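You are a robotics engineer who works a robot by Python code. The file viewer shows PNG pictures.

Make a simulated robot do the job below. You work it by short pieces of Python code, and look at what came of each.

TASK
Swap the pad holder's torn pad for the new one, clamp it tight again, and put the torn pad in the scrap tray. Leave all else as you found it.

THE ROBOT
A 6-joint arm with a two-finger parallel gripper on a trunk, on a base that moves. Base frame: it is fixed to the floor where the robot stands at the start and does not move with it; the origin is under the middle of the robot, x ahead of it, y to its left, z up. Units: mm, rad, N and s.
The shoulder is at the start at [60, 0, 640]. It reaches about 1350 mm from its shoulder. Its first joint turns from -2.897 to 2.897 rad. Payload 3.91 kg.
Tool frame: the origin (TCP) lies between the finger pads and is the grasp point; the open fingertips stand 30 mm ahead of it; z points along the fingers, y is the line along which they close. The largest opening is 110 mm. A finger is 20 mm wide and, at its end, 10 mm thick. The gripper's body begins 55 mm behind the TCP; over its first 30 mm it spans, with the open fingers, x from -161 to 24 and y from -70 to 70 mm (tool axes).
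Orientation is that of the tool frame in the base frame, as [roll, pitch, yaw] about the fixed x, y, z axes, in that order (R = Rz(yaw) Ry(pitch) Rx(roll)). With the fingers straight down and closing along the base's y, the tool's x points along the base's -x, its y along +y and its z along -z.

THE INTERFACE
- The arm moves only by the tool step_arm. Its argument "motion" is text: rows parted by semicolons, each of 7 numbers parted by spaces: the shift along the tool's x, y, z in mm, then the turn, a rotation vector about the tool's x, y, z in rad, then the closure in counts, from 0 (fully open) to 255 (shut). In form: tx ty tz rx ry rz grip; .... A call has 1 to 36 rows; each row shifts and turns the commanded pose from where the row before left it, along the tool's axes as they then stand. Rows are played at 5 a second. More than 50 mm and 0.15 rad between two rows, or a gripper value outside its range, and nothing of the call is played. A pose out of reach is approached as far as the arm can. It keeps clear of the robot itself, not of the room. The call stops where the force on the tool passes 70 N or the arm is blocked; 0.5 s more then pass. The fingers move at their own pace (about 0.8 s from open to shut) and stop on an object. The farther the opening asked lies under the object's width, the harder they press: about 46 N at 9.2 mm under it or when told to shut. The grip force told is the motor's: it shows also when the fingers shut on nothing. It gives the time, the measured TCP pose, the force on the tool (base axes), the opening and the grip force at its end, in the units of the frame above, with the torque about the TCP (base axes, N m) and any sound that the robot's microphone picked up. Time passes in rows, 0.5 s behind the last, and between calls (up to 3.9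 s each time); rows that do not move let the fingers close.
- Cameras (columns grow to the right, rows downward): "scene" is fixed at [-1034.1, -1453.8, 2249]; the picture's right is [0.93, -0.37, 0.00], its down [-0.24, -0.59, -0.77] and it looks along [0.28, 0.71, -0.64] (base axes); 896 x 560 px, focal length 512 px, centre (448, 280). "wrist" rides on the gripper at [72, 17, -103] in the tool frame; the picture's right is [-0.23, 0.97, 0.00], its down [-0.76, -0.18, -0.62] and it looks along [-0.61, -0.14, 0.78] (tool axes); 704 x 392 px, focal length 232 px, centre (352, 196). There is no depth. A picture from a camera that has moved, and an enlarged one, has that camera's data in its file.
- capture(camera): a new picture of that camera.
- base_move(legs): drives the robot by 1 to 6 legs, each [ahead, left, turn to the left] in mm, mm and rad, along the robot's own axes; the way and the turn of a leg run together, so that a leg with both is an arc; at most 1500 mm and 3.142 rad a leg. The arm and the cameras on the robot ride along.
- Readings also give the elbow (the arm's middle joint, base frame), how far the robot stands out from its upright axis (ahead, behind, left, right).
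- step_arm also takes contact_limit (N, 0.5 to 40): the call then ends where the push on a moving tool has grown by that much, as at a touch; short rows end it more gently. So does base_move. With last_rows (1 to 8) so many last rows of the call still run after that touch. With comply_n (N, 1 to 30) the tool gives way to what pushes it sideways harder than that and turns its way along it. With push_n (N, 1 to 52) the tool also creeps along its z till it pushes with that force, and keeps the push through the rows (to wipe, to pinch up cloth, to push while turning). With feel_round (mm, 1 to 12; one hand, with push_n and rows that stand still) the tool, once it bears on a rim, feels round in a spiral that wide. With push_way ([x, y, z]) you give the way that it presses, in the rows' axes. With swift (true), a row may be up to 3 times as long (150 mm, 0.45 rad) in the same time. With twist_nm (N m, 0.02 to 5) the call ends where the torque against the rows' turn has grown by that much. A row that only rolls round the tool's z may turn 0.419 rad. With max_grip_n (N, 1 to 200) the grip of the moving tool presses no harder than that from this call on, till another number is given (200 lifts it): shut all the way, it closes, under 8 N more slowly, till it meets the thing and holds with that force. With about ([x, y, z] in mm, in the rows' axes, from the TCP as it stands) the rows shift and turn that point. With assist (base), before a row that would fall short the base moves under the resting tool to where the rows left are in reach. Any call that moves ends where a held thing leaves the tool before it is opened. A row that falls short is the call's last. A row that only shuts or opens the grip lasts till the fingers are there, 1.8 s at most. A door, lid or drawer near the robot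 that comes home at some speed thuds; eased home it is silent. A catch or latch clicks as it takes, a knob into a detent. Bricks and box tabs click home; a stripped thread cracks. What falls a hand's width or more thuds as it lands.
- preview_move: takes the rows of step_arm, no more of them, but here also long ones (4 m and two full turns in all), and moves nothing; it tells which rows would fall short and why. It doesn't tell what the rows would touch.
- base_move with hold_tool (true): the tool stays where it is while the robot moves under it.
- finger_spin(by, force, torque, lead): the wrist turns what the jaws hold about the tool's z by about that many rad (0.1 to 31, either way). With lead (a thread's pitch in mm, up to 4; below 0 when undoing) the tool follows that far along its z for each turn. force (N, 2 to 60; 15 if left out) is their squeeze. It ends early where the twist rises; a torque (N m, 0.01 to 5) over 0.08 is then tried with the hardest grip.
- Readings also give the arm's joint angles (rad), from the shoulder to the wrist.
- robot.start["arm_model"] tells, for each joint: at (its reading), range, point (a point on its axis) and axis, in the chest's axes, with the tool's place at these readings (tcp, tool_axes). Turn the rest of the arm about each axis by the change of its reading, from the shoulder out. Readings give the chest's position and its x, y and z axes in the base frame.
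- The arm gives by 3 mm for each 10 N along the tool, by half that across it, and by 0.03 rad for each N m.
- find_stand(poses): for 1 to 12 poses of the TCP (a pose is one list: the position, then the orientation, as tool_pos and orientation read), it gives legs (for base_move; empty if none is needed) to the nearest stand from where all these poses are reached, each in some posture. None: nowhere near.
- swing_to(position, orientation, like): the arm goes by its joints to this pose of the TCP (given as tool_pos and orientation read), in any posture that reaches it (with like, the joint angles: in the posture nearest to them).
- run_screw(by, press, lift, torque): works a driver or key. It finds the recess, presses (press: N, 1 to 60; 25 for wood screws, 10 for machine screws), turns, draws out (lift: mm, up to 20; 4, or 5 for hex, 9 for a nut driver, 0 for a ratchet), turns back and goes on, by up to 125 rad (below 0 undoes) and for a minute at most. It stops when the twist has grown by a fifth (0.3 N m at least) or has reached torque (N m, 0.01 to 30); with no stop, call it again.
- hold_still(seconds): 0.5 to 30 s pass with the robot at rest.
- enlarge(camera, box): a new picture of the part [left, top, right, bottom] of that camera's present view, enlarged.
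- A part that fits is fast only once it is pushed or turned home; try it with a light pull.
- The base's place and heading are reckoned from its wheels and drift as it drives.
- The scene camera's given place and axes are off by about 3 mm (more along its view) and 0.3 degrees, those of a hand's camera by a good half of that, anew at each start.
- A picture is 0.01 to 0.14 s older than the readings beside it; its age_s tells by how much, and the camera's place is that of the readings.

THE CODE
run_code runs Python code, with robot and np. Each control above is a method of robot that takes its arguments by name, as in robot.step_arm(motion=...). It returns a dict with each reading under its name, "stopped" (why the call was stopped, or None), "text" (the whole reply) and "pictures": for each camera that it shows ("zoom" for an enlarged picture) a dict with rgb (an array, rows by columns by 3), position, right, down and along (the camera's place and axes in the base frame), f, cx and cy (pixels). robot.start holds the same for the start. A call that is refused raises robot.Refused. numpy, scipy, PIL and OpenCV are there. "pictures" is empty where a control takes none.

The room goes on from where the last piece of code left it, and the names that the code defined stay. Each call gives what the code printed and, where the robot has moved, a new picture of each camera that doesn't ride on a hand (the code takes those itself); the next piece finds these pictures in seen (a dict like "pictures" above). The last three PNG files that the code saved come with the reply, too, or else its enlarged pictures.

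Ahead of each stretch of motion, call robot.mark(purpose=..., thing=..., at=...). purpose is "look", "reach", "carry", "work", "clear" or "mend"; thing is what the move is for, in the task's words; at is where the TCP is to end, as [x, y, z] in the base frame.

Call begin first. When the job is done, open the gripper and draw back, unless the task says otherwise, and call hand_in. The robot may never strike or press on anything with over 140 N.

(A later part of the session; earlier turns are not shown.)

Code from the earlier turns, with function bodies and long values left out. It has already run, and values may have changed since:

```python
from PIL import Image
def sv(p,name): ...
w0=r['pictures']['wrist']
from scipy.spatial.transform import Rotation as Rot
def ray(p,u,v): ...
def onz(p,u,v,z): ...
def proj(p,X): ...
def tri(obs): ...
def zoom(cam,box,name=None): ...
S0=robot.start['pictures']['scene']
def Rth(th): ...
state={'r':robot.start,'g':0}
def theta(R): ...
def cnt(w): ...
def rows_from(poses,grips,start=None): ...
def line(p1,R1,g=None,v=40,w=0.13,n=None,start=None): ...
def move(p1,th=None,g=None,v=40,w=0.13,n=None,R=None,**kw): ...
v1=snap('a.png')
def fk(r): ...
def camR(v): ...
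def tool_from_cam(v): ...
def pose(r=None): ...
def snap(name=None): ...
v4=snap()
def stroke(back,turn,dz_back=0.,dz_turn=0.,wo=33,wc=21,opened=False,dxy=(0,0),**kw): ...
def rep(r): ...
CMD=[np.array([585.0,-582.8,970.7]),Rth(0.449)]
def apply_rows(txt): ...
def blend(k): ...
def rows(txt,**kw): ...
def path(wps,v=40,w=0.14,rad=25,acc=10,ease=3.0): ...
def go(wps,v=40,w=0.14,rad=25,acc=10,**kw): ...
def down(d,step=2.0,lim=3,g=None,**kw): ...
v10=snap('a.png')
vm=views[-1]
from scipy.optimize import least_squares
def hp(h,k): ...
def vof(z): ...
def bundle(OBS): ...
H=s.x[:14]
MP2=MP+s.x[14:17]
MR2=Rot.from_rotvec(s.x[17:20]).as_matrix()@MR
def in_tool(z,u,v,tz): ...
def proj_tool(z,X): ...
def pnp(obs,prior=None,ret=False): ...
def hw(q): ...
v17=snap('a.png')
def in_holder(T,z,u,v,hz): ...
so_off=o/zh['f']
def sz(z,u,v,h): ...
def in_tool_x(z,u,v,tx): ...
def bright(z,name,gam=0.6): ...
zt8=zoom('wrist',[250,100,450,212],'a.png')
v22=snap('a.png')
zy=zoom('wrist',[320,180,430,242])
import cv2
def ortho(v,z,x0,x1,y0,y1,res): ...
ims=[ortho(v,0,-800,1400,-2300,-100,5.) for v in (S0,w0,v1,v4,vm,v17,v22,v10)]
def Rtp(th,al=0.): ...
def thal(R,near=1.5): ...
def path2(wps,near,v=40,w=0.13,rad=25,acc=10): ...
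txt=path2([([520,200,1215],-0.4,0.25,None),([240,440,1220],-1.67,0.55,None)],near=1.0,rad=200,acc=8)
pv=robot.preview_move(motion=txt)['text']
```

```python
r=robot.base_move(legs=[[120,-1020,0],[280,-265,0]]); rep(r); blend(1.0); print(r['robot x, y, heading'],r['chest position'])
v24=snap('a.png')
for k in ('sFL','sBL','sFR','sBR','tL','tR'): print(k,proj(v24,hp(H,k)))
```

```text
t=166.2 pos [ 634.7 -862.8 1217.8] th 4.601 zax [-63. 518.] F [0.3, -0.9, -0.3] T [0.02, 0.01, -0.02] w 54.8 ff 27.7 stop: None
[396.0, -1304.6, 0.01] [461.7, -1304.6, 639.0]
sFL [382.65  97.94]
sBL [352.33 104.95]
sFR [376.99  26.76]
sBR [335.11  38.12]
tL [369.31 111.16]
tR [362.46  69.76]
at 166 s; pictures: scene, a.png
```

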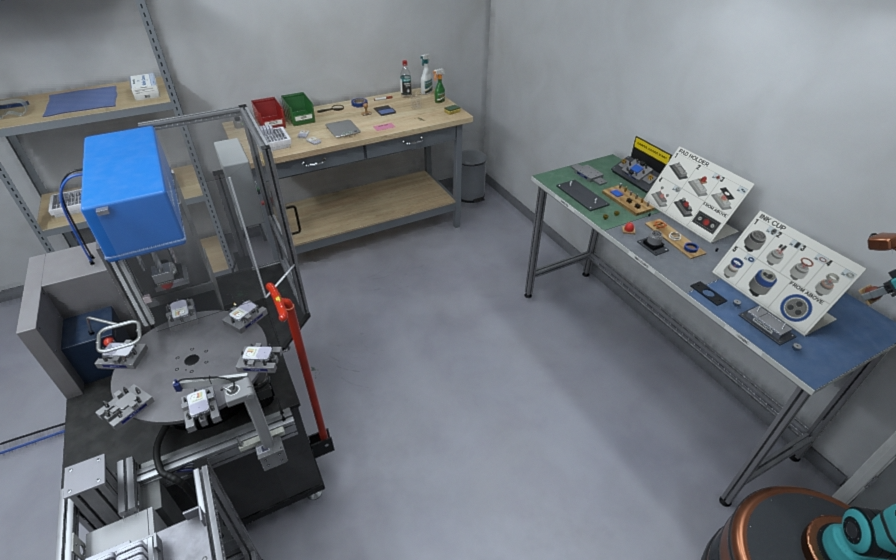

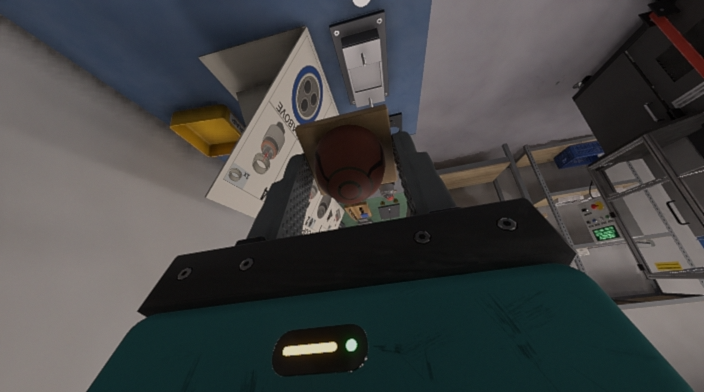

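```python
zy1=zoom('wrist',[150,90,280,165]); bright(zy1,'a.png',0.7)
zy2=zoom('wrist',[290,0,490,112]); bright(zy2,'b.png',0.7)
zy3=zoom('wrist',[150,20,350,220]); bright(zy3,'c.png',0.7)
```

```text
at 166 s; pictures: a.png, b.png, c.png
```

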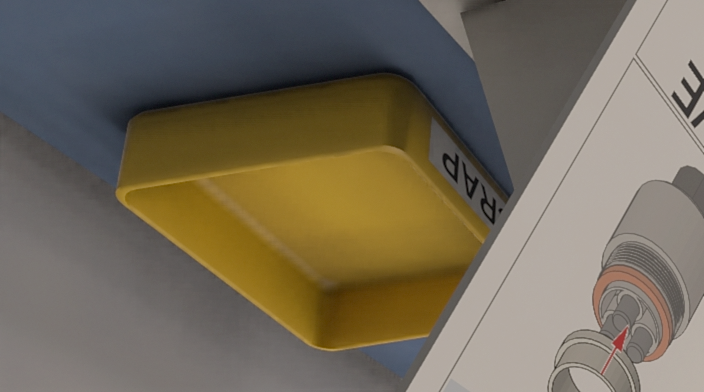

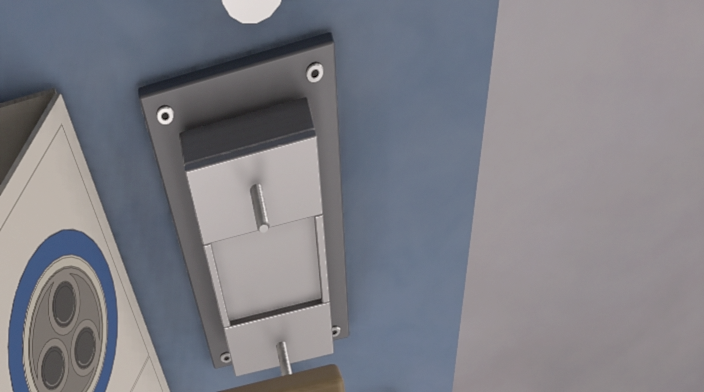

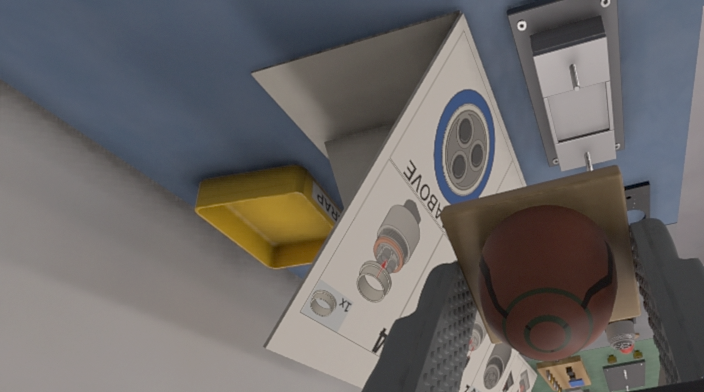

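```python
def localize(obs):
    p0,Ra=pose()
    def T(x): return p0+x[:3],Rot.from_rotvec(x[3:]).as_matrix()@Ra
    def res(x):
        p,R=T(x); out=[]
        for z,u,v,k in obs:
            X=hp(H,k) if isinstance(k,str) else np.array(k,float)
            out+=list((proj_tool(z,R.T@(X-p))-[u,v])/(1.0 if isinstance(k,str) else 2.0))
        return np.r_[out,x[:2]/40,x[2]/1.0,x[3:5]/0.003,x[5]/0.04]
    s=least_squares(res,np.zeros(6),x_scale='jac'); print('loc res',np.round(s.fun,1),'shift',s.x[:3],'rot mrad',s.x[3:]*1000)
    return T(s.x)
def wz(T,z,u,v,h):
    p,R=T; o=p+R@MP2; d=R@MR2@np.array([(u-z['cx'])/z['f'],(v-z['cy'])/z['f'],1]); return o+d*(h-o[2])/d[2]
T24=localize([(zy2,315.5,73,'sFR'),(zy2,165,116,'sBR'),(zy2,226,358,'sBL'),(zy2,335,331.5,'sFL'),(zy2,264,228.5,'tR')])
print('tray bottom',wz(T24,zy1,126,116,876),wz(T24,zy1,403,70,876))
for h in (910,915,920): print('rim',h,wz(T24,zy1,108,190,h),wz(T24,zy1,398,143,h),wz(T24,zy1,320,353,h))
print('card bottom',wz(T24,zy3,461,11,877),'foot',wz(T24,zy3,251,73,876),wz(T24,zy3,326,143,876))
for h in (1120,1130,1140): print('card top',wz(T24,zy3,265,347,h))
print('wall',wz(T24,zy3,0,82,876),wz(T24,zy3,190,204,876),wz(T24,v24,0,7,876))
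```

```text
loc res [-0.3  0.2  0.3 -0.4  0.8  0.1 -0.3  0.8 -0.4 -0.4  0.1  0.2 -0.   0.6
  0.3 -0.2] shift [ 4.12  8.57 -0.  ] rot mrad [ 1.67  0.92 -8.19]
tray bottom [1010.23 -600.2   876.  ] [ 892.33 -599.67  876.  ]
rim 910 [1014.99 -597.33  910.  ] [ 893.96 -596.53  910.  ] [1017.24 -465.4   910.  ]
rim 915 [1009.65 -602.56  915.  ] [ 890.31 -601.76  915.  ] [1011.87 -472.47  915.  ]
rim 920 [1004.3  -607.79  920.  ] [ 886.66 -607.    920.  ] [1006.49 -479.54  920.  ]
card bottom [ 680.68 -725.27  877.  ] foot [ 872.84 -705.34  876.  ] [ 853.82 -620.75  876.  ]
card top [ 863.12 -666.16 1120.  ]
card top [ 847.51 -686.82 1130.  ]
card top [ 831.9  -707.49 1140.  ]
wall [1067.87 -734.29  876.  ] [1047.23 -569.2   876.  ] [1061.65 -813.82  876.  ]
at 166 s; pictures: none, as the robot has not moved
```

```python
cBR,cTR,cBL,cTL=np.array([681,-725,877.]),np.array([832,-708,1140.]),np.array([639,-310,877.]),np.array([791,-293,1140.])
uu,vv=np.meshgrid(np.linspace(0,1,60),np.linspace(0,1,40))
card=(cBR+(cBL-cBR)*uu[...,None]+(cTR-cBR)*vv[...,None]).reshape(-1,3)+[4,0,0]
def armpts(sh,p,R):
    W=p-205*R[:,2]; d=W-sh; hd=np.hypot(d[0],d[1]); e=np.r_[d[:2]/hd,0]; L=np.linalg.norm(d)
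    a=np.arctan2(d[2],hd)+np.arccos((594.5**2+L*L-549**2)/(2*594.5*L)); E=sh+594.5*(e*np.cos(a)+np.array([0,0,np.sin(a)]))
    f=(W-E)/549; up=np.cross(np.cross(e,[0,0,1]),f); up*=np.sign(up[2]); E2=E+up*46
    return W,E,E2
def clear(b,p,R):
    sh=np.array([b[0]+60,b[1],640.]); W,E,E2=armpts(sh,p,R); t=np.linspace(0,1,40)[:,None]
    fore=np.vstack([E2+(W-E2)*t,E+(W-E)*t]); hand=W+(p-55*R[:,2]-W)*t
    box=np.array([[x,y,z] for x in (-30,0,30) for y in (-72,0,72) for z in (-55,-80,-110)]+[[x,y,z] for x in (-100,-165) for y in (-40,40) for z in (-55,-130)]+[[x,y,z] for x in (60,95) for y in (-5,40) for z in (-85,-120)])@R.T+p
    dm=lambda P: np.min(np.linalg.norm(P[:,None]-card[None],axis=2))
    wall=lambda P: np.min(1045-0.098*(P[:,1]+569)-P[:,0])
    return np.round([dm(fore)-50,dm(hand)-55,dm(box),wall(hand)-60,wall(box),box[:,2].min()-876])
for b in ([560,-1250],[600,-1250],[640,-1250],[660,-1260]):
    for al in (0.2,0.35,0.5):
        print(b,al,clear(b,np.array([958,-535,925.]),Rtp(-1.62,al)),clear(b,np.array([958,-545,1000.]),Rtp(-1.62,al)))
```

```text
[560, -1250] 0.2 [  2.  82. 109.  24.  11.  97.] [ 32.  81.  71.  25.  11. 172.]
[560, -1250] 0.35 [ 13.  82. 108.  25.  11.  90.] [ 37.  80.  71.  26.  12. 165.]
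[560, -1250] 0.5 [ 25.  83. 105.  25.  11.  78.] [ 42.  79.  71.  26.  12. 153.]
[600, -1250] 0.2 [ 10.  82. 109.  24.  11.  97.] [ 39.  81.  71.  25.  11. 172.]
[600, -1250] 0.35 [ 20.  82. 108.  25.  11.  90.] [ 44.  80.  71.  26.  12. 165.]
[600, -1250] 0.5 [ 31.  83. 105.  25.  11.  78.] [ 47.  79.  71.  26.  12. 153.]
[640, -1250] 0.2 [ 19.  82. 109.  24.  11.  97.] [ 45.  81.  71.  25.  11. 172.]
[640, -1250] 0.35 [ 28.  82. 108.  25.  11.  90.] [ 50.  80.  71.  26.  12. 165.]
[640, -1250] 0.5 [ 37.  83. 105.  25.  11.  78.] [ 53.  79.  71.  26.  12. 153.]
[660, -1260] 0.2 [ 24.  82. 109.  24.  11.  97.] [ 49.  81.  71.  25.  11. 172.]
[660, -1260] 0.35 [ 32.  82. 108.  25.  11.  90.] [ 53.  80.  71.  26.  12. 165.]
[660, -1260] 0.5 [ 41.  83. 105.  25.  11.  78.] [ 56.  79.  71.  26.  12. 153.]
at 166 s; pictures: none, as the robot has not moved
```

```python
def odo_of(T):
    """rigid map (yaw and shift) from the start frame to the present odometry frame"""
    p,R=pose(); yaw=Rot.from_matrix(R@T[1].T).as_rotvec()[2]; Q=Rot.from_rotvec([0,0,yaw]).as_matrix(); return Q,p-Q@T[0],yaw
ODO=odo_of(T24)
def o_(X): return ODO[0]@np.array(X,float)+ODO[1]
r=robot.base_move(legs=[[253,44,0]]); rep(r); blend(1.0); print(r['robot x, y, heading'],r['chest position'])
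v25=snap('a.png'); blend(1.0)
for n,X in dict(c1=[890,-602,914],c2=[1010,-602,914],c3=[1011,-472,914],c4=[891,-472,914],top=cTR,bot=cBR,foot=[873,-705,876],sFR=hp(H,'sFR'),sBR=hp(H,'sBR')).items(): print(n,proj(v25,o_(X)))
```

```text
t=168.3 pos [ 883.9 -814.6 1217.3] th 4.605 zax [-59. 517.] F [-0.4, -0.7, -1.3] T [-0.03, 0.03, 0.0] w 54.8 ff 27.6 stop: None
[650.9, -1257.7, 0.006] [710.2, -1255.5, 639.8]
c1 [342.28  79.05]
c2 [278.87  89.95]
c3 [299.61 131.91]
c4 [349.19 123.85]
top [405.53 148.2 ]
bot [478.65 -40.84]
foot [341.59   1.31]
sFR [566.43 -47.2 ]
sBR [510.9  -30.91]
at 168 s; pictures: scene, a.png
```

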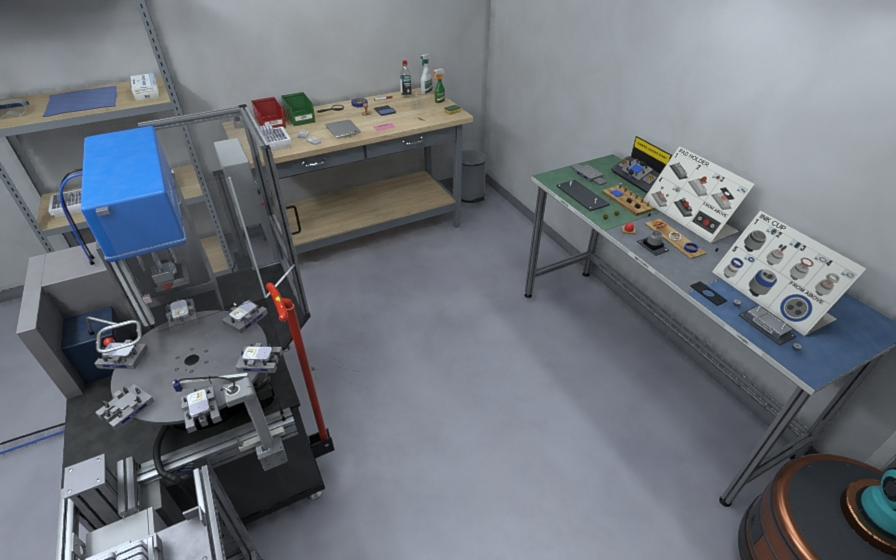

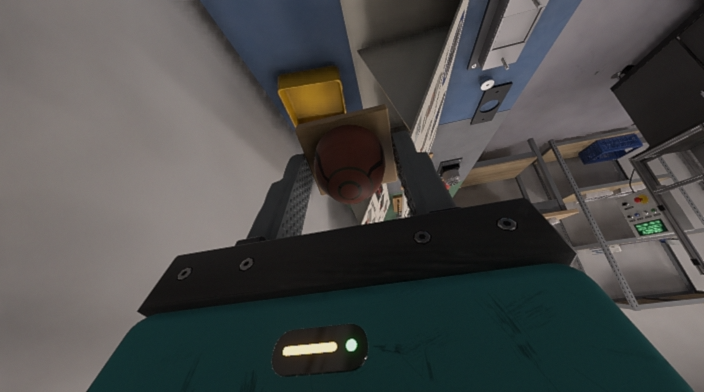

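```python
zy4=zoom('wrist',[250,50,380,130]); bright(zy4,'a.png',0.7)
zy5=zoom('wrist',[440,30,570,110]); bright(zy5,'b.png',0.7)
for n,X in dict(c1=[890,-602,914],c2=[1010,-602,914],foot=[854,-621,876]).items(): print(n,proj(zy4,o_(X)))
for n,X in dict(sBL=hp(H,'sBL'),tL=hp(H,'tL'),nut=[572.8,-502.9,897.5]).items(): print(n,proj(zy5,o_(X)))
```

```text
c1 [485.66 142.45]
c2 [175.04 195.85]
foot [563.67   7.44]
sBL [210.15 178.23]
tL [374.72 190.31]
nut [275.37 272.76]
at 168 s; pictures: a.png, b.png
```

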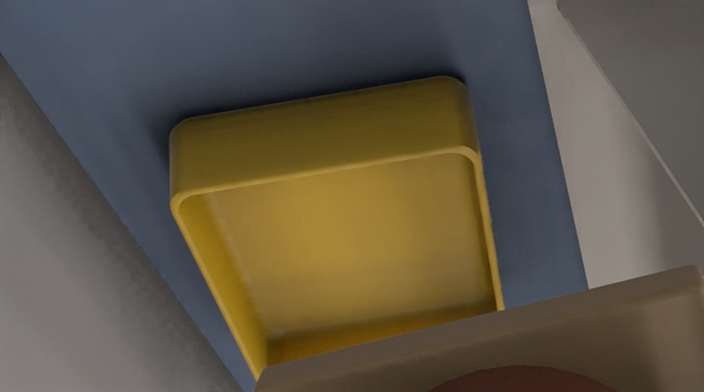

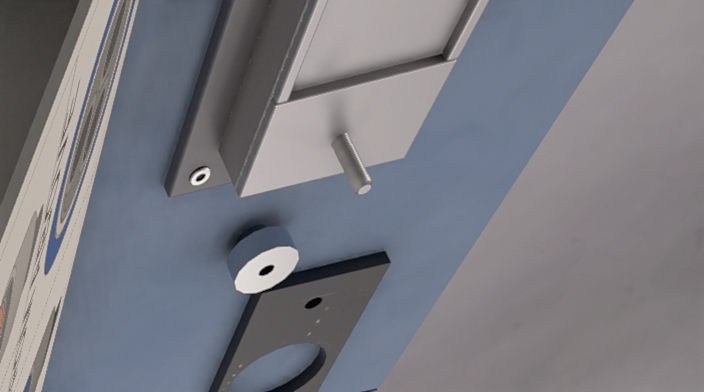

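```python
T25=localize([(zy5,200.5,176.5,'sBL'),(zy5,364.5,188.5,'tL'),(zy5,266,270,[572.8,-502.9,897.5]),(zy4,480,143,[890,-602,914]),(zy4,165,196,[1010,-602,914])])
ODO=odo_of(T25); print(ODO)
bw=ODO[0].T@(np.array(state['r']['chest position'])-ODO[1])-[60,0,0]; print('base',bw)
print('tray',wz(T25,zy4,480,143,914),wz(T25,zy4,165,196,914),wz(T25,zy4,505,308,914),wz(T25,zy4,255,375,914),'wall',wz(T25,zy4,0,52,876),wz(T25,zy4,243,390,876))
th=-1.61-ODO[2]
txt=path2([(o_([945,-690,1160]),th,0.48,None),(o_([947,-550,1040]),th,0.38,None),(o_([947,-548,975]),th,0.38,None)],near=-1.6,rad=60,v=30,acc=6)
for p,R in state['P']:
    pw=ODO[0].T@(p-ODO[1]); print(pw,clear(bw,pw,ODO[0].T@R))
print(robot.preview_move(motion=txt)['text'])
```

```text
loc res [ 0.4  0.3  0.1 -0.1  0.3  0.6 -1.6 -0.5  0.6  0.1  0.1  0.2  0.7  0.8
  1.2 -0.2] shift [4.37 6.21 0.71] rot mrad [ 2.4   3.45 -7.79]
(array([[ 1.  , -0.01,  0.  ],
       [ 0.01,  1.  ,  0.  ],
       [ 0.  ,  0.  ,  1.  ]]), array([-10.65, -13.16,  -0.71]), np.float64(0.007790934031464243))
base [  651.15 -1247.92   640.51]
tray [ 888.91 -601.35  914.  ] [1010.41 -602.17  914.  ] [ 890.14 -510.05  914.  ] [1011.3 -493.1  914. ] wall [1055.15 -641.8   876.  ] [1034.98 -436.45  876.  ]
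[ 891.2  -804.33 1215.38] [279. 129. 175. 116. 104. 363.]
[ 895.83 -794.48 1210.61] [270. 121. 165. 111.  99. 359.]
[ 902.79 -779.71 1203.45] [257. 109. 149. 103.  90. 353.]
[ 912.06 -760.   1193.91] [240.  96. 131.  92.  79. 345.]
[ 923.57 -735.37 1181.91] [222.  83. 109.  79.  65. 334.]
[ 933.4  -710.74 1168.54] [203.  74.  88.  67.  53. 323.]
[ 940.44 -686.36 1153.11] [184.  68.  68.  57.  44. 309.]
[ 944.48 -662.59 1135.76] [164.  65.  51.  51.  37. 294.]
[ 945.72 -639.69 1116.88] [143.  63.  43.  48.  34. 277.]
[ 946.04 -617.13 1097.54] [122.  63.  44.  45.  31. 259.]
[ 946.36 -594.58 1078.18] [103.  65.  46.  42.  29. 241.]
[ 946.67 -573.34 1057.43] [ 84.  67.  48.  40.  26. 221.]
[ 946.9  -556.27 1033.2 ] [ 65.  68.  52.  38.  24. 197.]
[ 947.   -549.29 1010.63] [ 51.  68.  56.  37.  23. 175.]
[ 947.   -548.55  992.82] [ 42.  68.  64.  37.  23. 157.]
[ 947.   -548.18  980.94] [ 37.  68.  70.  37.  23. 145.]
[ 947. -548.  975.] [ 35.  67.  73.  37.  23. 139.]
every row is in reach
at 168 s; pictures: scene
```

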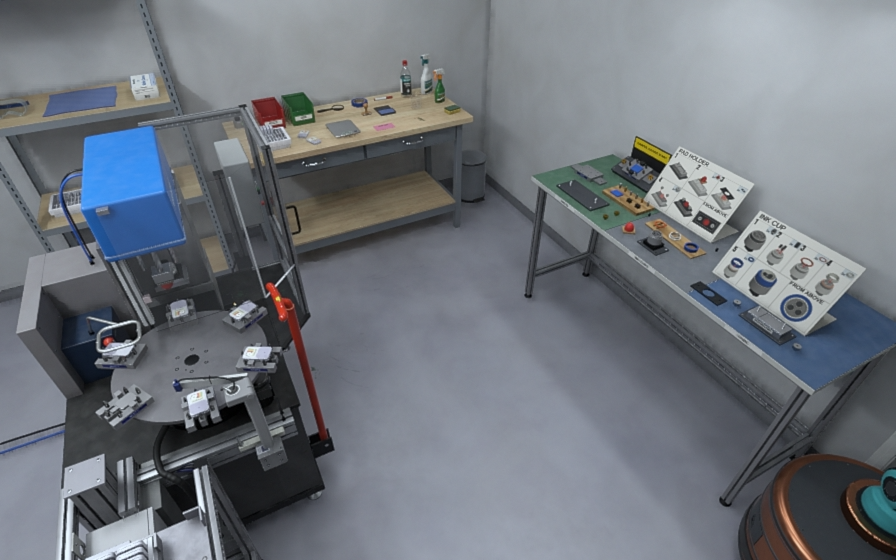

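```python
robot.mark(purpose='carry',thing='torn pad, into the scrap tray',at=[float(x) for x in o_([947,-548,925])])
r=rows(txt); print(r['elbow'],r['joint angles'])
v26=snap('a.png'); zv=zoom('scene',[800,220,896,340],'b.png')
for n,X in dict(c1=[889,-602,914],c2=[1010,-602,914],c3=[1011,-472,914],c4=[891,-472,914]).items(): print(n,proj(v26,o_(X)))
```

```text
t=172.8 pos [ 941.1 -552.8  974.3] th 4.665 zax [-18. 371.] F [1.0, -0.5, -0.4] T [0.0, -0.01, 0.0] w 54.8 ff 27.3 stop: None
[750.6, -1142.5, 1222.2] [-1.208, 0.124, 0.0, 1.634, 0.171, 1.033, -0.466]
c1 [447.8  -11.04]
c2 [203.13  49.68]
c3 [297.3  184.25]
c4 [420.14 163.23]
at 173 s; pictures: scene, a.png, b.png
```

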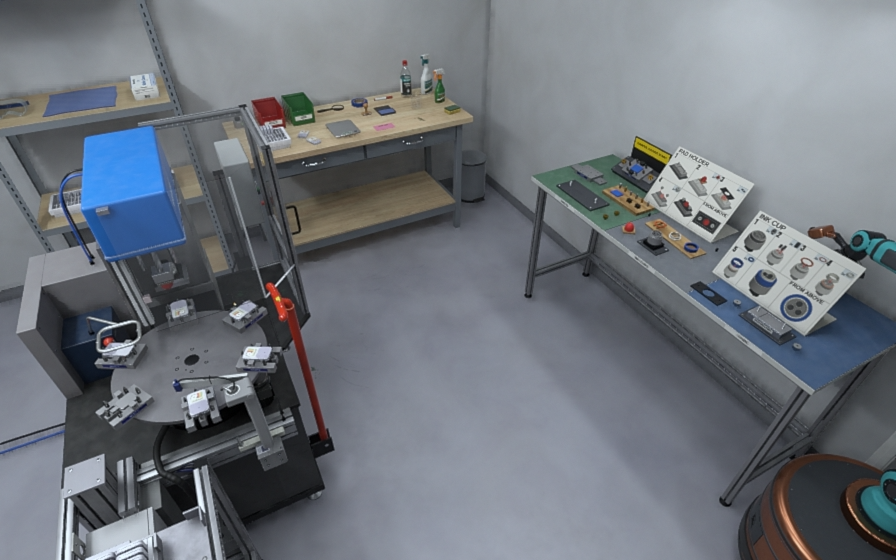

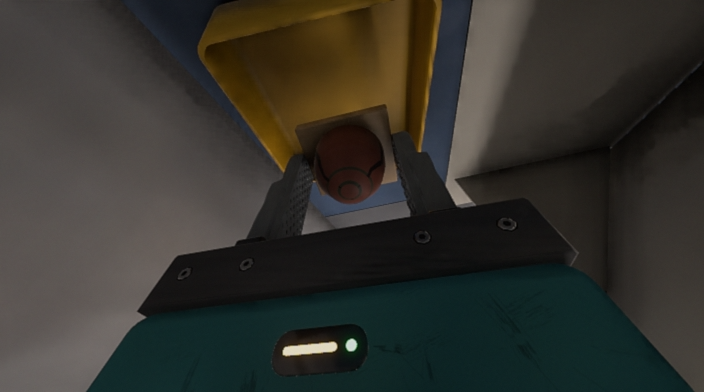

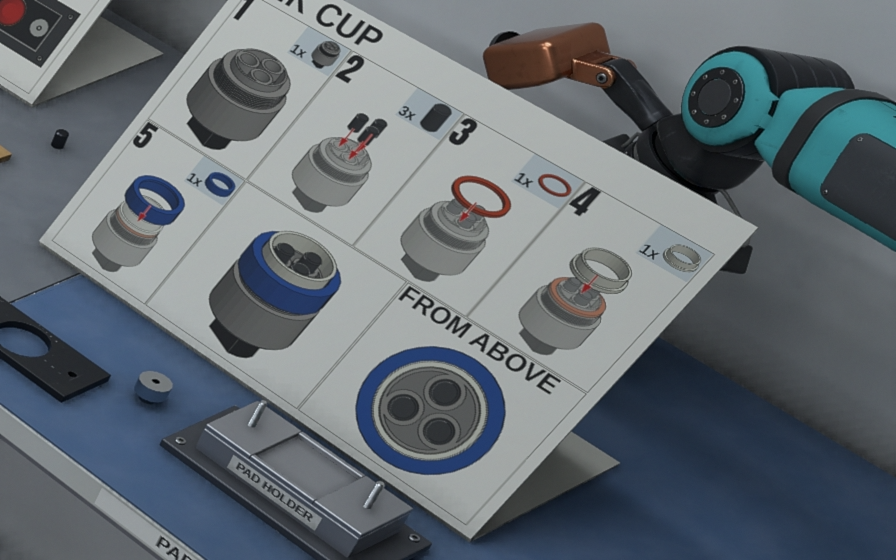

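```python
txt=path2([(o_([950,-549,940]),th,0.36,None),(o_([950,-549,912]),th,0.36,None)],near=-1.6,rad=5,v=4,acc=4)
r=rows(txt,contact_limit=3)
v27=snap('a.png'); zv=zoom('scene',[800,220,896,340],'b.png')
```

```text
t=176.2 pos [ 944.1 -552.9  924.6] th 4.665 zax [-17. 352.] F [0.1, 0.6, -0.6] T [0.01, 0.02, 0.01] w 54.8 ff 27.2 stop: stopped in row 15: the force on the tool changed by as much as was asked; the commanded pose now lies on the row's line, as far along as the tool got
   | stopped in row 15: the force on the tool changed by as much as was asked; the commanded pose now lies on the row's line, as far along as the tool got
at 176 s; pictures: scene, a.png, b.png
```

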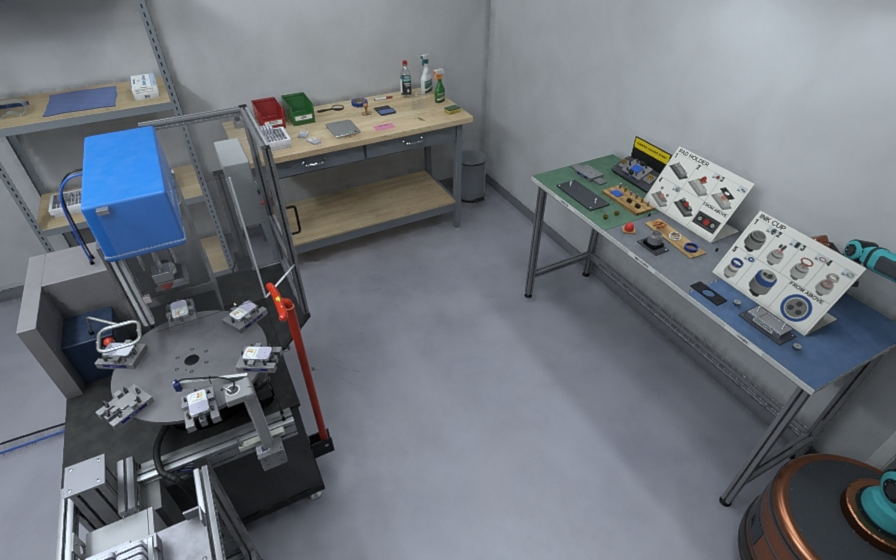

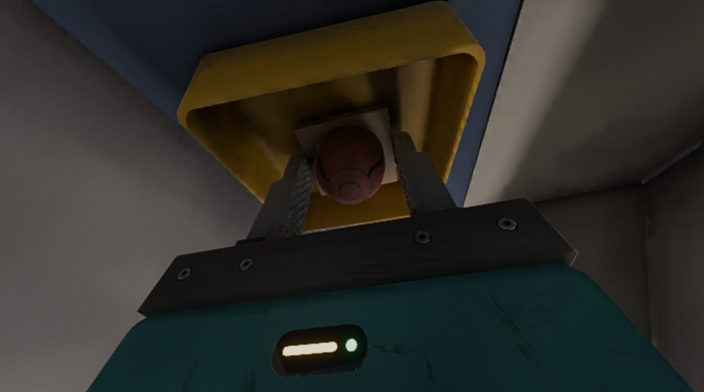

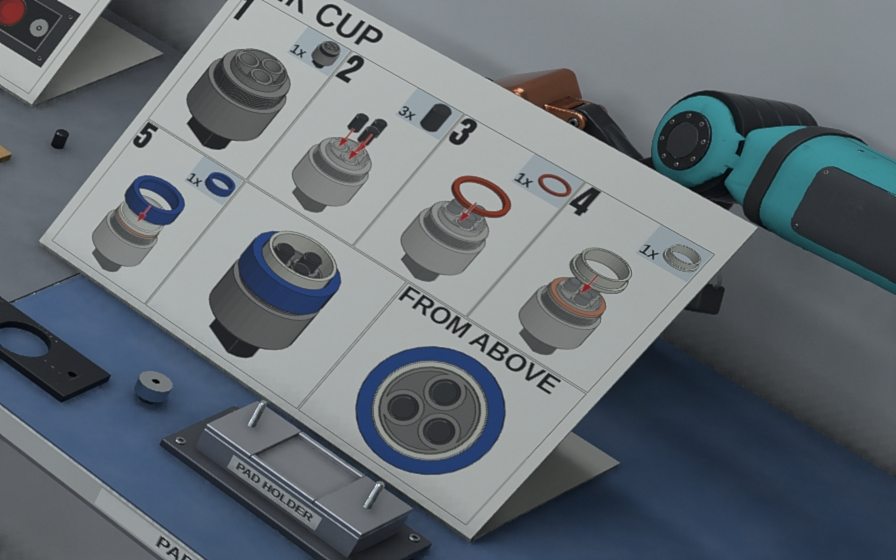

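```python
robot.mark(purpose='clear',thing='torn pad in the scrap tray',at=[float(x) for x in o_([885,-790,1215])])
rows('0 0 0 0 0 0 %d; 0 0 0 0 0 0 %d'%(cnt(69),cnt(69)))
snap('b.png')
txt=path2([(o_([948,-552,1040]),th,0.37,None),(o_([945,-690,1165]),th,0.42,None),(o_([885,-790,1215]),th,0.42,None)],near=-1.6,rad=60,v=35,acc=8)
r=rows(txt)
v28=snap('a.png'); zy6=zoom('wrist',[240,60,420,170]); bright(zy6,'c.png',0.7)
```

```text
t=177.0 pos [ 943.7 -552.6  924.2] th 4.665 zax [-19. 350.] F [0.5, -0.1, -0.4] T [-0.02, -0.03, 0.0] w 69.0 ff 0.0 stop: None
   | mean force: [0.13, 0.08, -0.14]
t=181.4 pos [ 878.4 -798.7 1215.9] th 4.664 zax [-21. 409.] F [-0.4, 0.2, 0.3] T [0.02, -0.04, -0.03] w 69.0 ff 0.2 stop: None
at 181 s; pictures: scene, b.png, a.png, c.png
```

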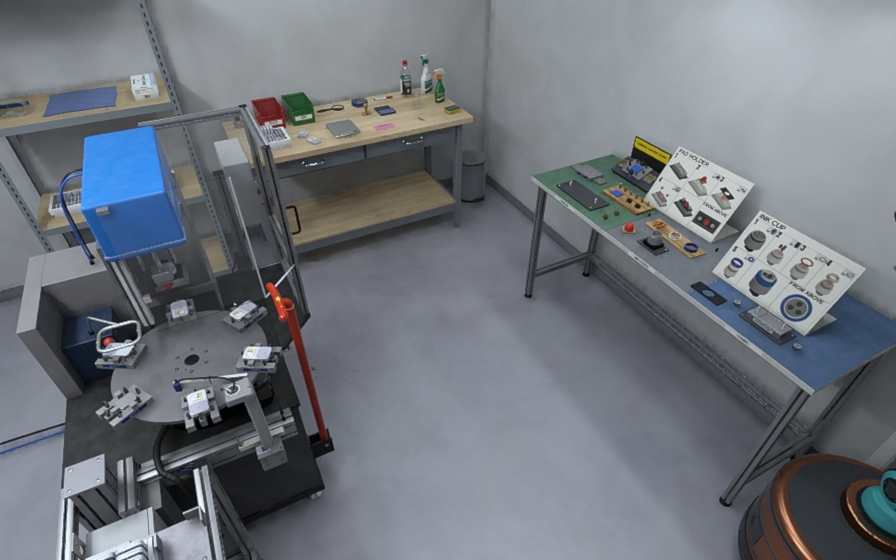

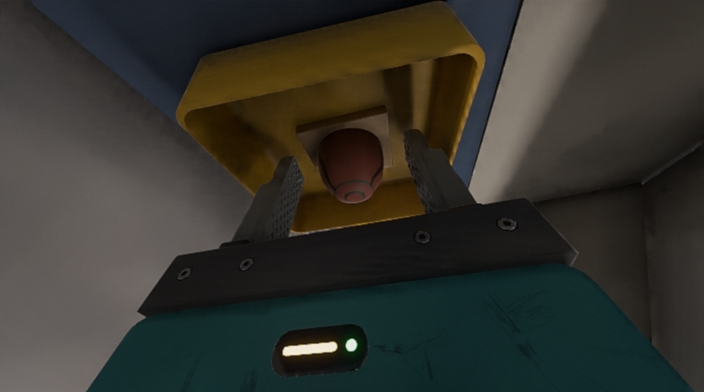

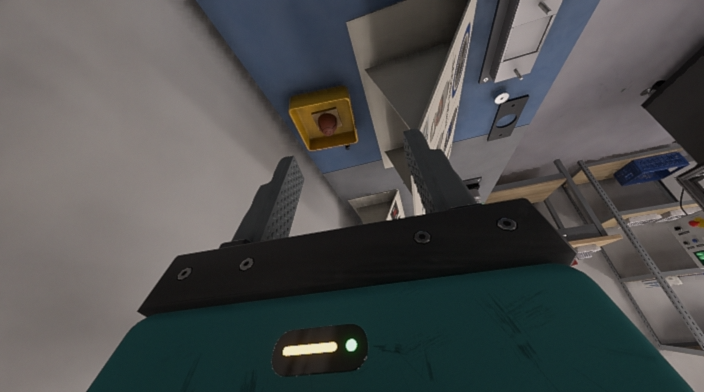

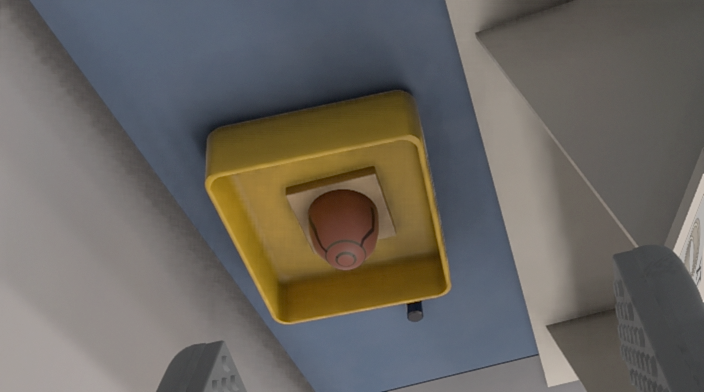

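```python
robot.mark(purpose='reach',thing='new pad',at=[503,76,916])
r=robot.base_move(legs=[[-250,-37,0],[-280,265,0],[-100,890,0]]); rep(r); print(r['robot x, y, heading'],r['chest position'])
v29=snap('a.png'); blend(1.0)
zb1=zoom('scene',[520,90,660,230],'b.png')
p,R=pose()
for sy in (-1,1): print(proj(zb1,p+R@[0,sy*39.5,31])+so_off*zb1['f'])
```

```text
t=189.6 pos [ 228.4  327.1 1215.3] th 4.659 zax [-23. 408.] F [-0.9, 0.4, -0.6] T [0.04, 0.03, -0.01] w 69.0 ff 0.0 stop: None
[4.9, -132.0, 0.015] [64.2, -131.4, 638.8]
[346.78 259.53]
[288.39 273.  ]
at 190 s; pictures: scene, a.png, b.png
```

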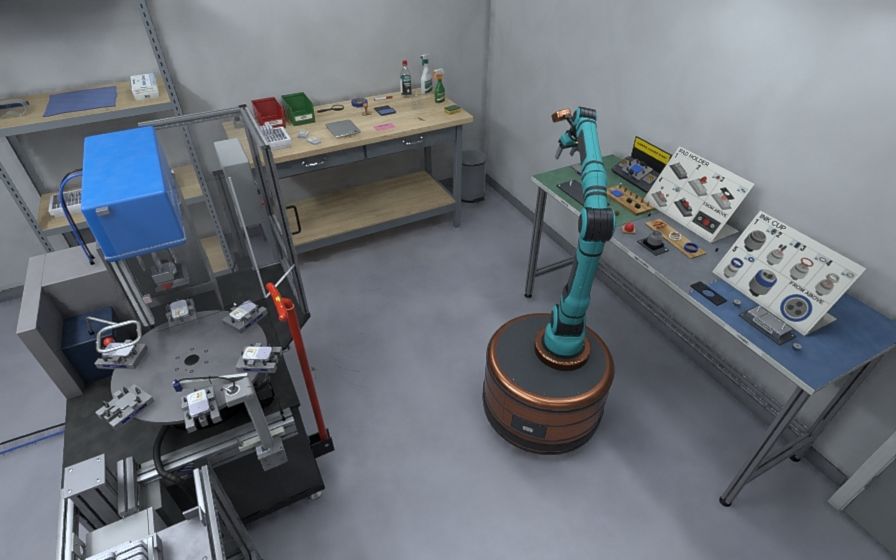

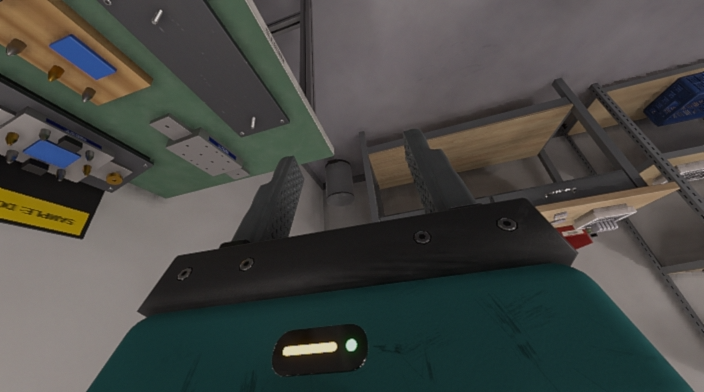

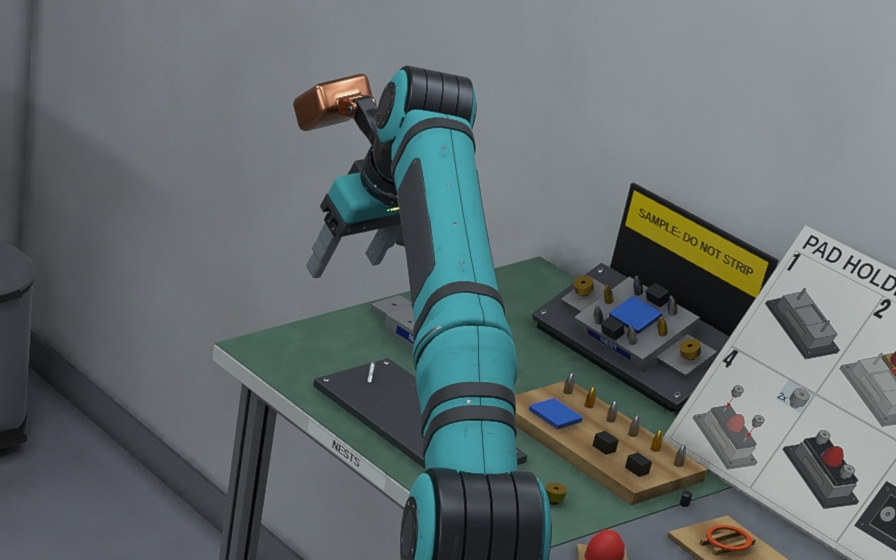

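```python
p,R=pose(); tipm=p+R@[0,0,31]
sh=(sz(zb1,374,262,tipm[2])+sz(zb1,314,274,tipm[2]))/2-tipm; print(sh)
tgt=np.array([502.7,76,0])-sh*[1,1,0]; print(tgt)
robot.mark(purpose='reach',thing='new pad',at=[float(tgt[0]),float(tgt[1]),916])
txt=path2([(tgt+[0,0,1060],1.75,0,69),(tgt+[0,0,985],2.11,0,69)],near=-1.6,rad=70,w=0.145,acc=12)
pv=robot.preview_move(motion=txt)['text']; print(pv,txt.count(';')+1)
if 'every row' in pv:
    r=rows(txt); print(r['joint angles'])
    v30=snap('a.png'); zn1=zoom('wrist',[265,85,445,185],'b.png'); print(pose()[0],CMD[0])
```

```text
[ 25.52 -14.66   0.  ]
[477.18  90.66   0.  ]
every row is in reach 29
t=196.5 pos [478.4  93.  984.1] th 2.107 zax [-7.  4.] F [-0.2, 0.3, 0.2] T [-0.01, -0.01, 0.0] w 69.0 ff 0.0 stop: None
[-0.482, -0.208, 0.0, 1.932, 0.005, 1.417, 2.602]
[478.15  92.87 984.01] [477.49  91.25 984.77]
at 197 s; pictures: scene, a.png, b.png
```

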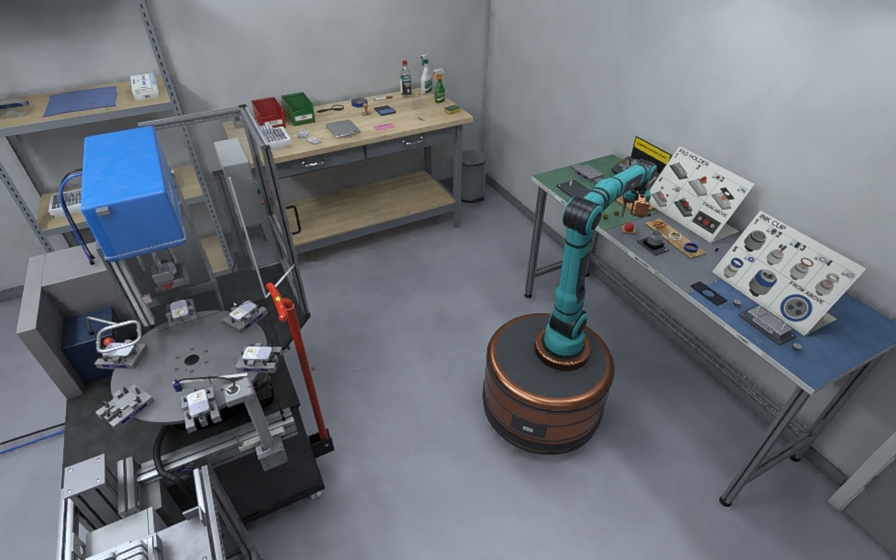

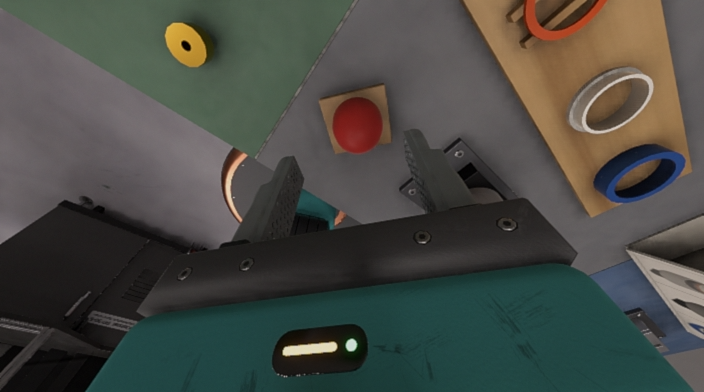

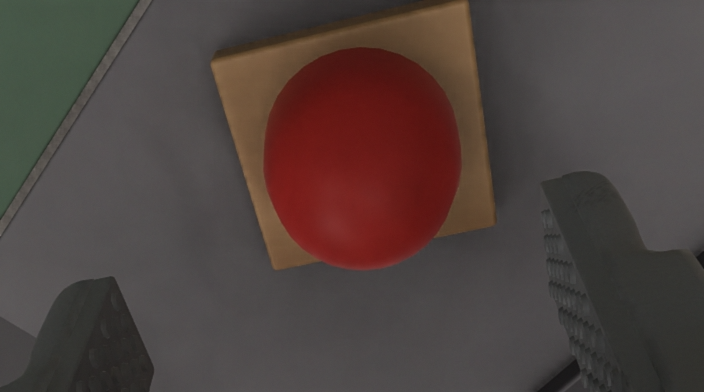

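```python
zn2=zoom('wrist',[285,78,425,160]); bright(zn2,'a.png',0.7); bright(zt8,'b.png',0.6)
for tz in (30,31,32):
    E=np.array([in_tool(zt8,*uv,tz) for uv in [(159,101),(251,336),(517,283),(485,24)]]); print(tz,E.mean(0),np.linalg.norm(E-np.roll(E,1,0),axis=1))
```

```text
30 [ 1.22  0.59 30.  ] [55.43 52.04 55.39 51.39]
31 [ 0.69  0.46 31.  ] [55.85 52.43 55.81 51.78]
32 [ 0.15  0.33 32.  ] [56.27 52.82 56.22 52.16]
at 197 s; pictures: a.png, b.png
```

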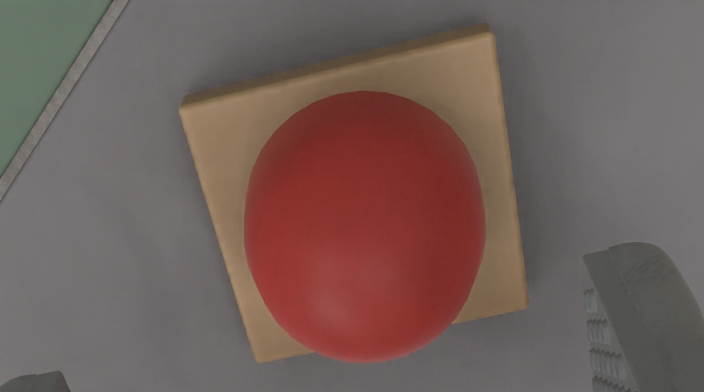

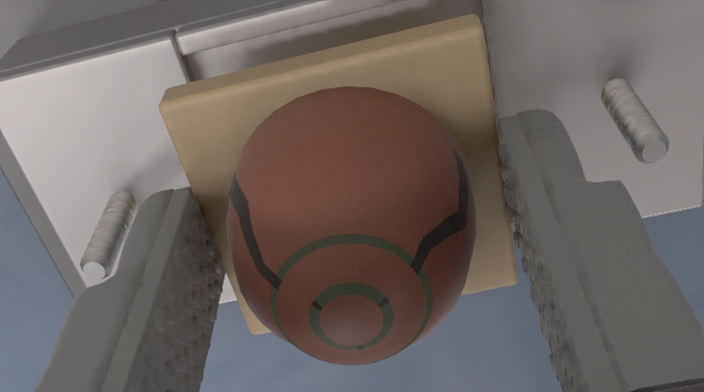

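```python
def padfit(z,uvs,tz0):
    def res(x):
        c,s_=np.cos(x[3]),np.sin(x[3]); out=[]
        for (a,b),uv in zip([(26.1,-28),(-26.1,-28),(-26.1,28),(26.1,28)],uvs):
            if uv is not None: out+=list(proj_tool(z,[x[0]+c*a-s_*b,x[1]+s_*a+c*b,x[2]])-uv)
        return np.array(out)
    s=least_squares(res,[0,0,tz0,0]); print('padfit',s.x[:3],'yaw %.4f'%s.x[3],np.round(s.fun,1)); return s.x
old=padfit(zt8,[(159,101),(251,336),(517,283),(485,24)],31)
new=padfit(zn2,[(178,110),(256,364),(530,308),(495,34)],99)
p,R=pose(); c=p+R@new[:3]; print(c); thn=theta(R)+new[3]; print(thn)
Rn=Rth(thn); t=c-Rn@[0.3,0.4,31.6]; print(t)
err=p-CMD[0]; print(err)
go([(t+[0,0,35],thn,None),(t+[0,0,8],thn,None)],v=20,acc=8,rad=12)
v31=snap(); zn3=zoom('wrist',[250,100,450,212]); bright(zn3,'a.png',0.7); print(pose()[0],CMD[0])
```

```text
padfit [ 0.49  0.48 31.41] yaw 0.0007 [-1.  -0.4  0.5 -2.   1.7  1.2 -0.9  0.9]
padfit [ -5.13   5.58 101.8 ] yaw 0.0058 [ 1.3 -1.5  1.3  1.4 -0.9  1.6 -1.5 -1.1]
[479.72  86.07 882.16]
2.1130427812571586
[479.22  86.01 913.76]
[ 0.67  1.62 -0.77]
t=198.0 pos [478.9  87.9 921.5] th 2.119 zax [ 1. -2.] F [0.7, -0.4, 0.5] T [0.01, -0.03, 0.0] w 69.0 ff 0.1 stop: None
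[478.95  87.35 921.06] [479.14  86.49 921.7 ]
at 198 s; pictures: scene, a.png
```

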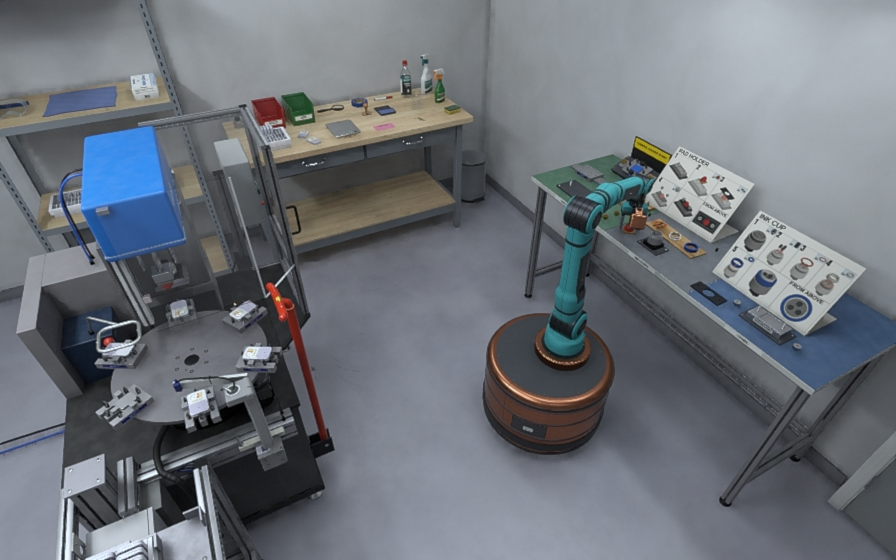

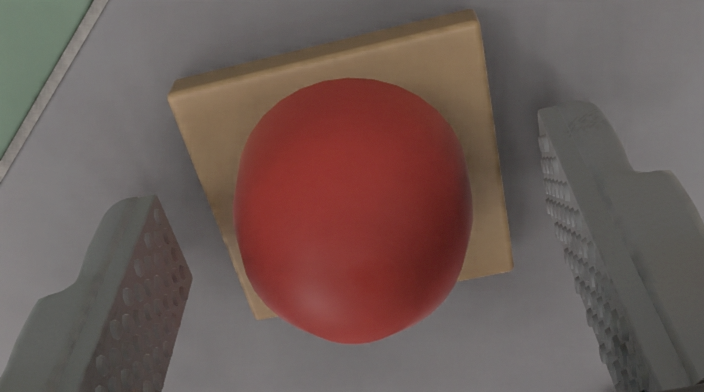

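```python
new=padfit(zn3,[(167,96),(256,321),(514,270),(480,20)],38)
d=new[:3]-[0.4,0.45,31.0]; print(d)
g=state['g']
rows('%.2f %.2f %.2f 0 0 %.4f %d; 0 0 %.2f 0 0 0 %d'%(d[0],d[1],d[2]/2,new[3],cnt(65),d[2]/2,cnt(65)))
v32=snap(); zn4=zoom('wrist',[250,100,450,212]); bright(zn4,'a.png',0.7); print(pose()[0],CMD[0])
```

```text
padfit [-0.92  0.35 37.92] yaw -0.0048 [-0.  -1.2  0.9 -0.1  0.6  1.1 -1.2  0.3]
[-1.32 -0.1   6.92]
t=198.9 pos [478.5  86.5 912.9] th 2.109 zax [ 1. -1.] F [1.1, -0.3, 0.2] T [-0.03, 0.01, -0.03] w 64.8 ff 0.1 stop: None
[478.56  86.88 913.87] [478.41  85.68 914.31]
at 199 s; pictures: scene, a.png
```

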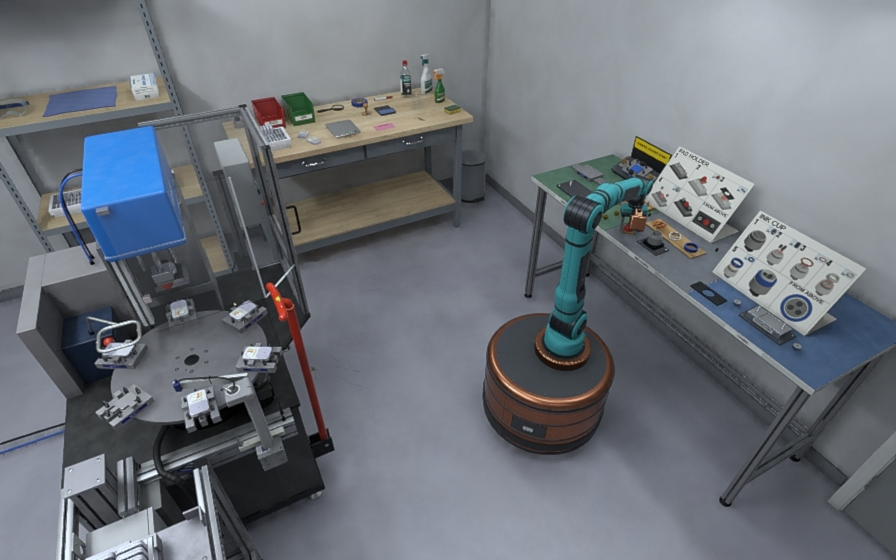

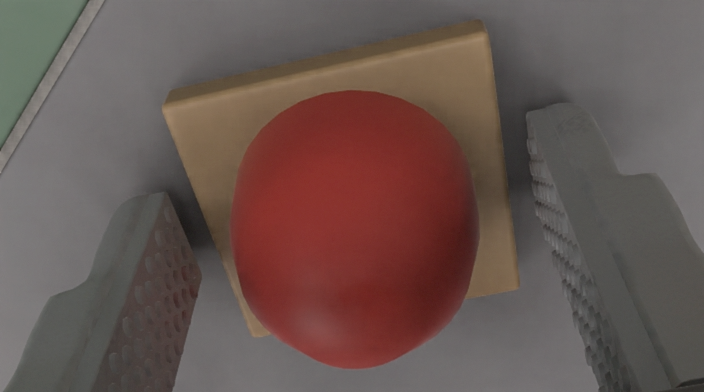

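```python
new=padfit(zn4,[(161,106),(252,339),(521,288),(487,30)],31)
r=rows('0 0 0 0 0 0 %d'%cnt(48))
if r['width']>53 and r['finger_force']>15:
    hc=H[:3]+[-21,11,0]
    robot.mark(purpose='carry',thing='new pad, into the pad holder',at=[float(hc[0]),float(hc[1]),945])
    c0=CMD[0].copy()
    r=rows(path2([(c0+[0,0,125],2.11,0,None),([hc[0]-25,hc[1]+130,1045],2.9,0,None),([hc[0],hc[1],1035],3.04,0,None),([hc[0],hc[1],992],3.04,0,None)],near=2,rad=45,v=42,acc=7))
    v33=snap('a.png'); zq1=zoom('wrist',[220,60,400,160]); bright(zq1,'b.png',0.7); zq2=zoom('wrist',[350,30,530,160]); bright(zq2,'c.png',0.7); print(pose()[0],CMD[0])
```

```text
padfit [-0.19  0.73 30.7 ] yaw 0.0012 [-0.8 -0.4  1.3 -0.7 -0.1  0.8 -0.1  0.2]
t=199.6 pos [478.   86.3 912.8] th 2.109 zax [-1.  0.] F [0.1, 0.4, 0.7] T [0.02, -0.04, 0.02] w 55.2 ff 32.5 stop: None
   | mean force: [0.32, -0.02, 0.19]
t=206.3 pos [ 567.8 -622.6  992.8] th 3.040 zax [3. 3.] F [-0.3, -0.6, -0.2] T [0.01, 0.0, 0.0] w 55.2 ff 31.9 stop: None
[ 568.31 -622.38  992.2 ] [ 569.28 -623.56  992.19]
at 206 s; pictures: scene, a.png, b.png, c.png
```

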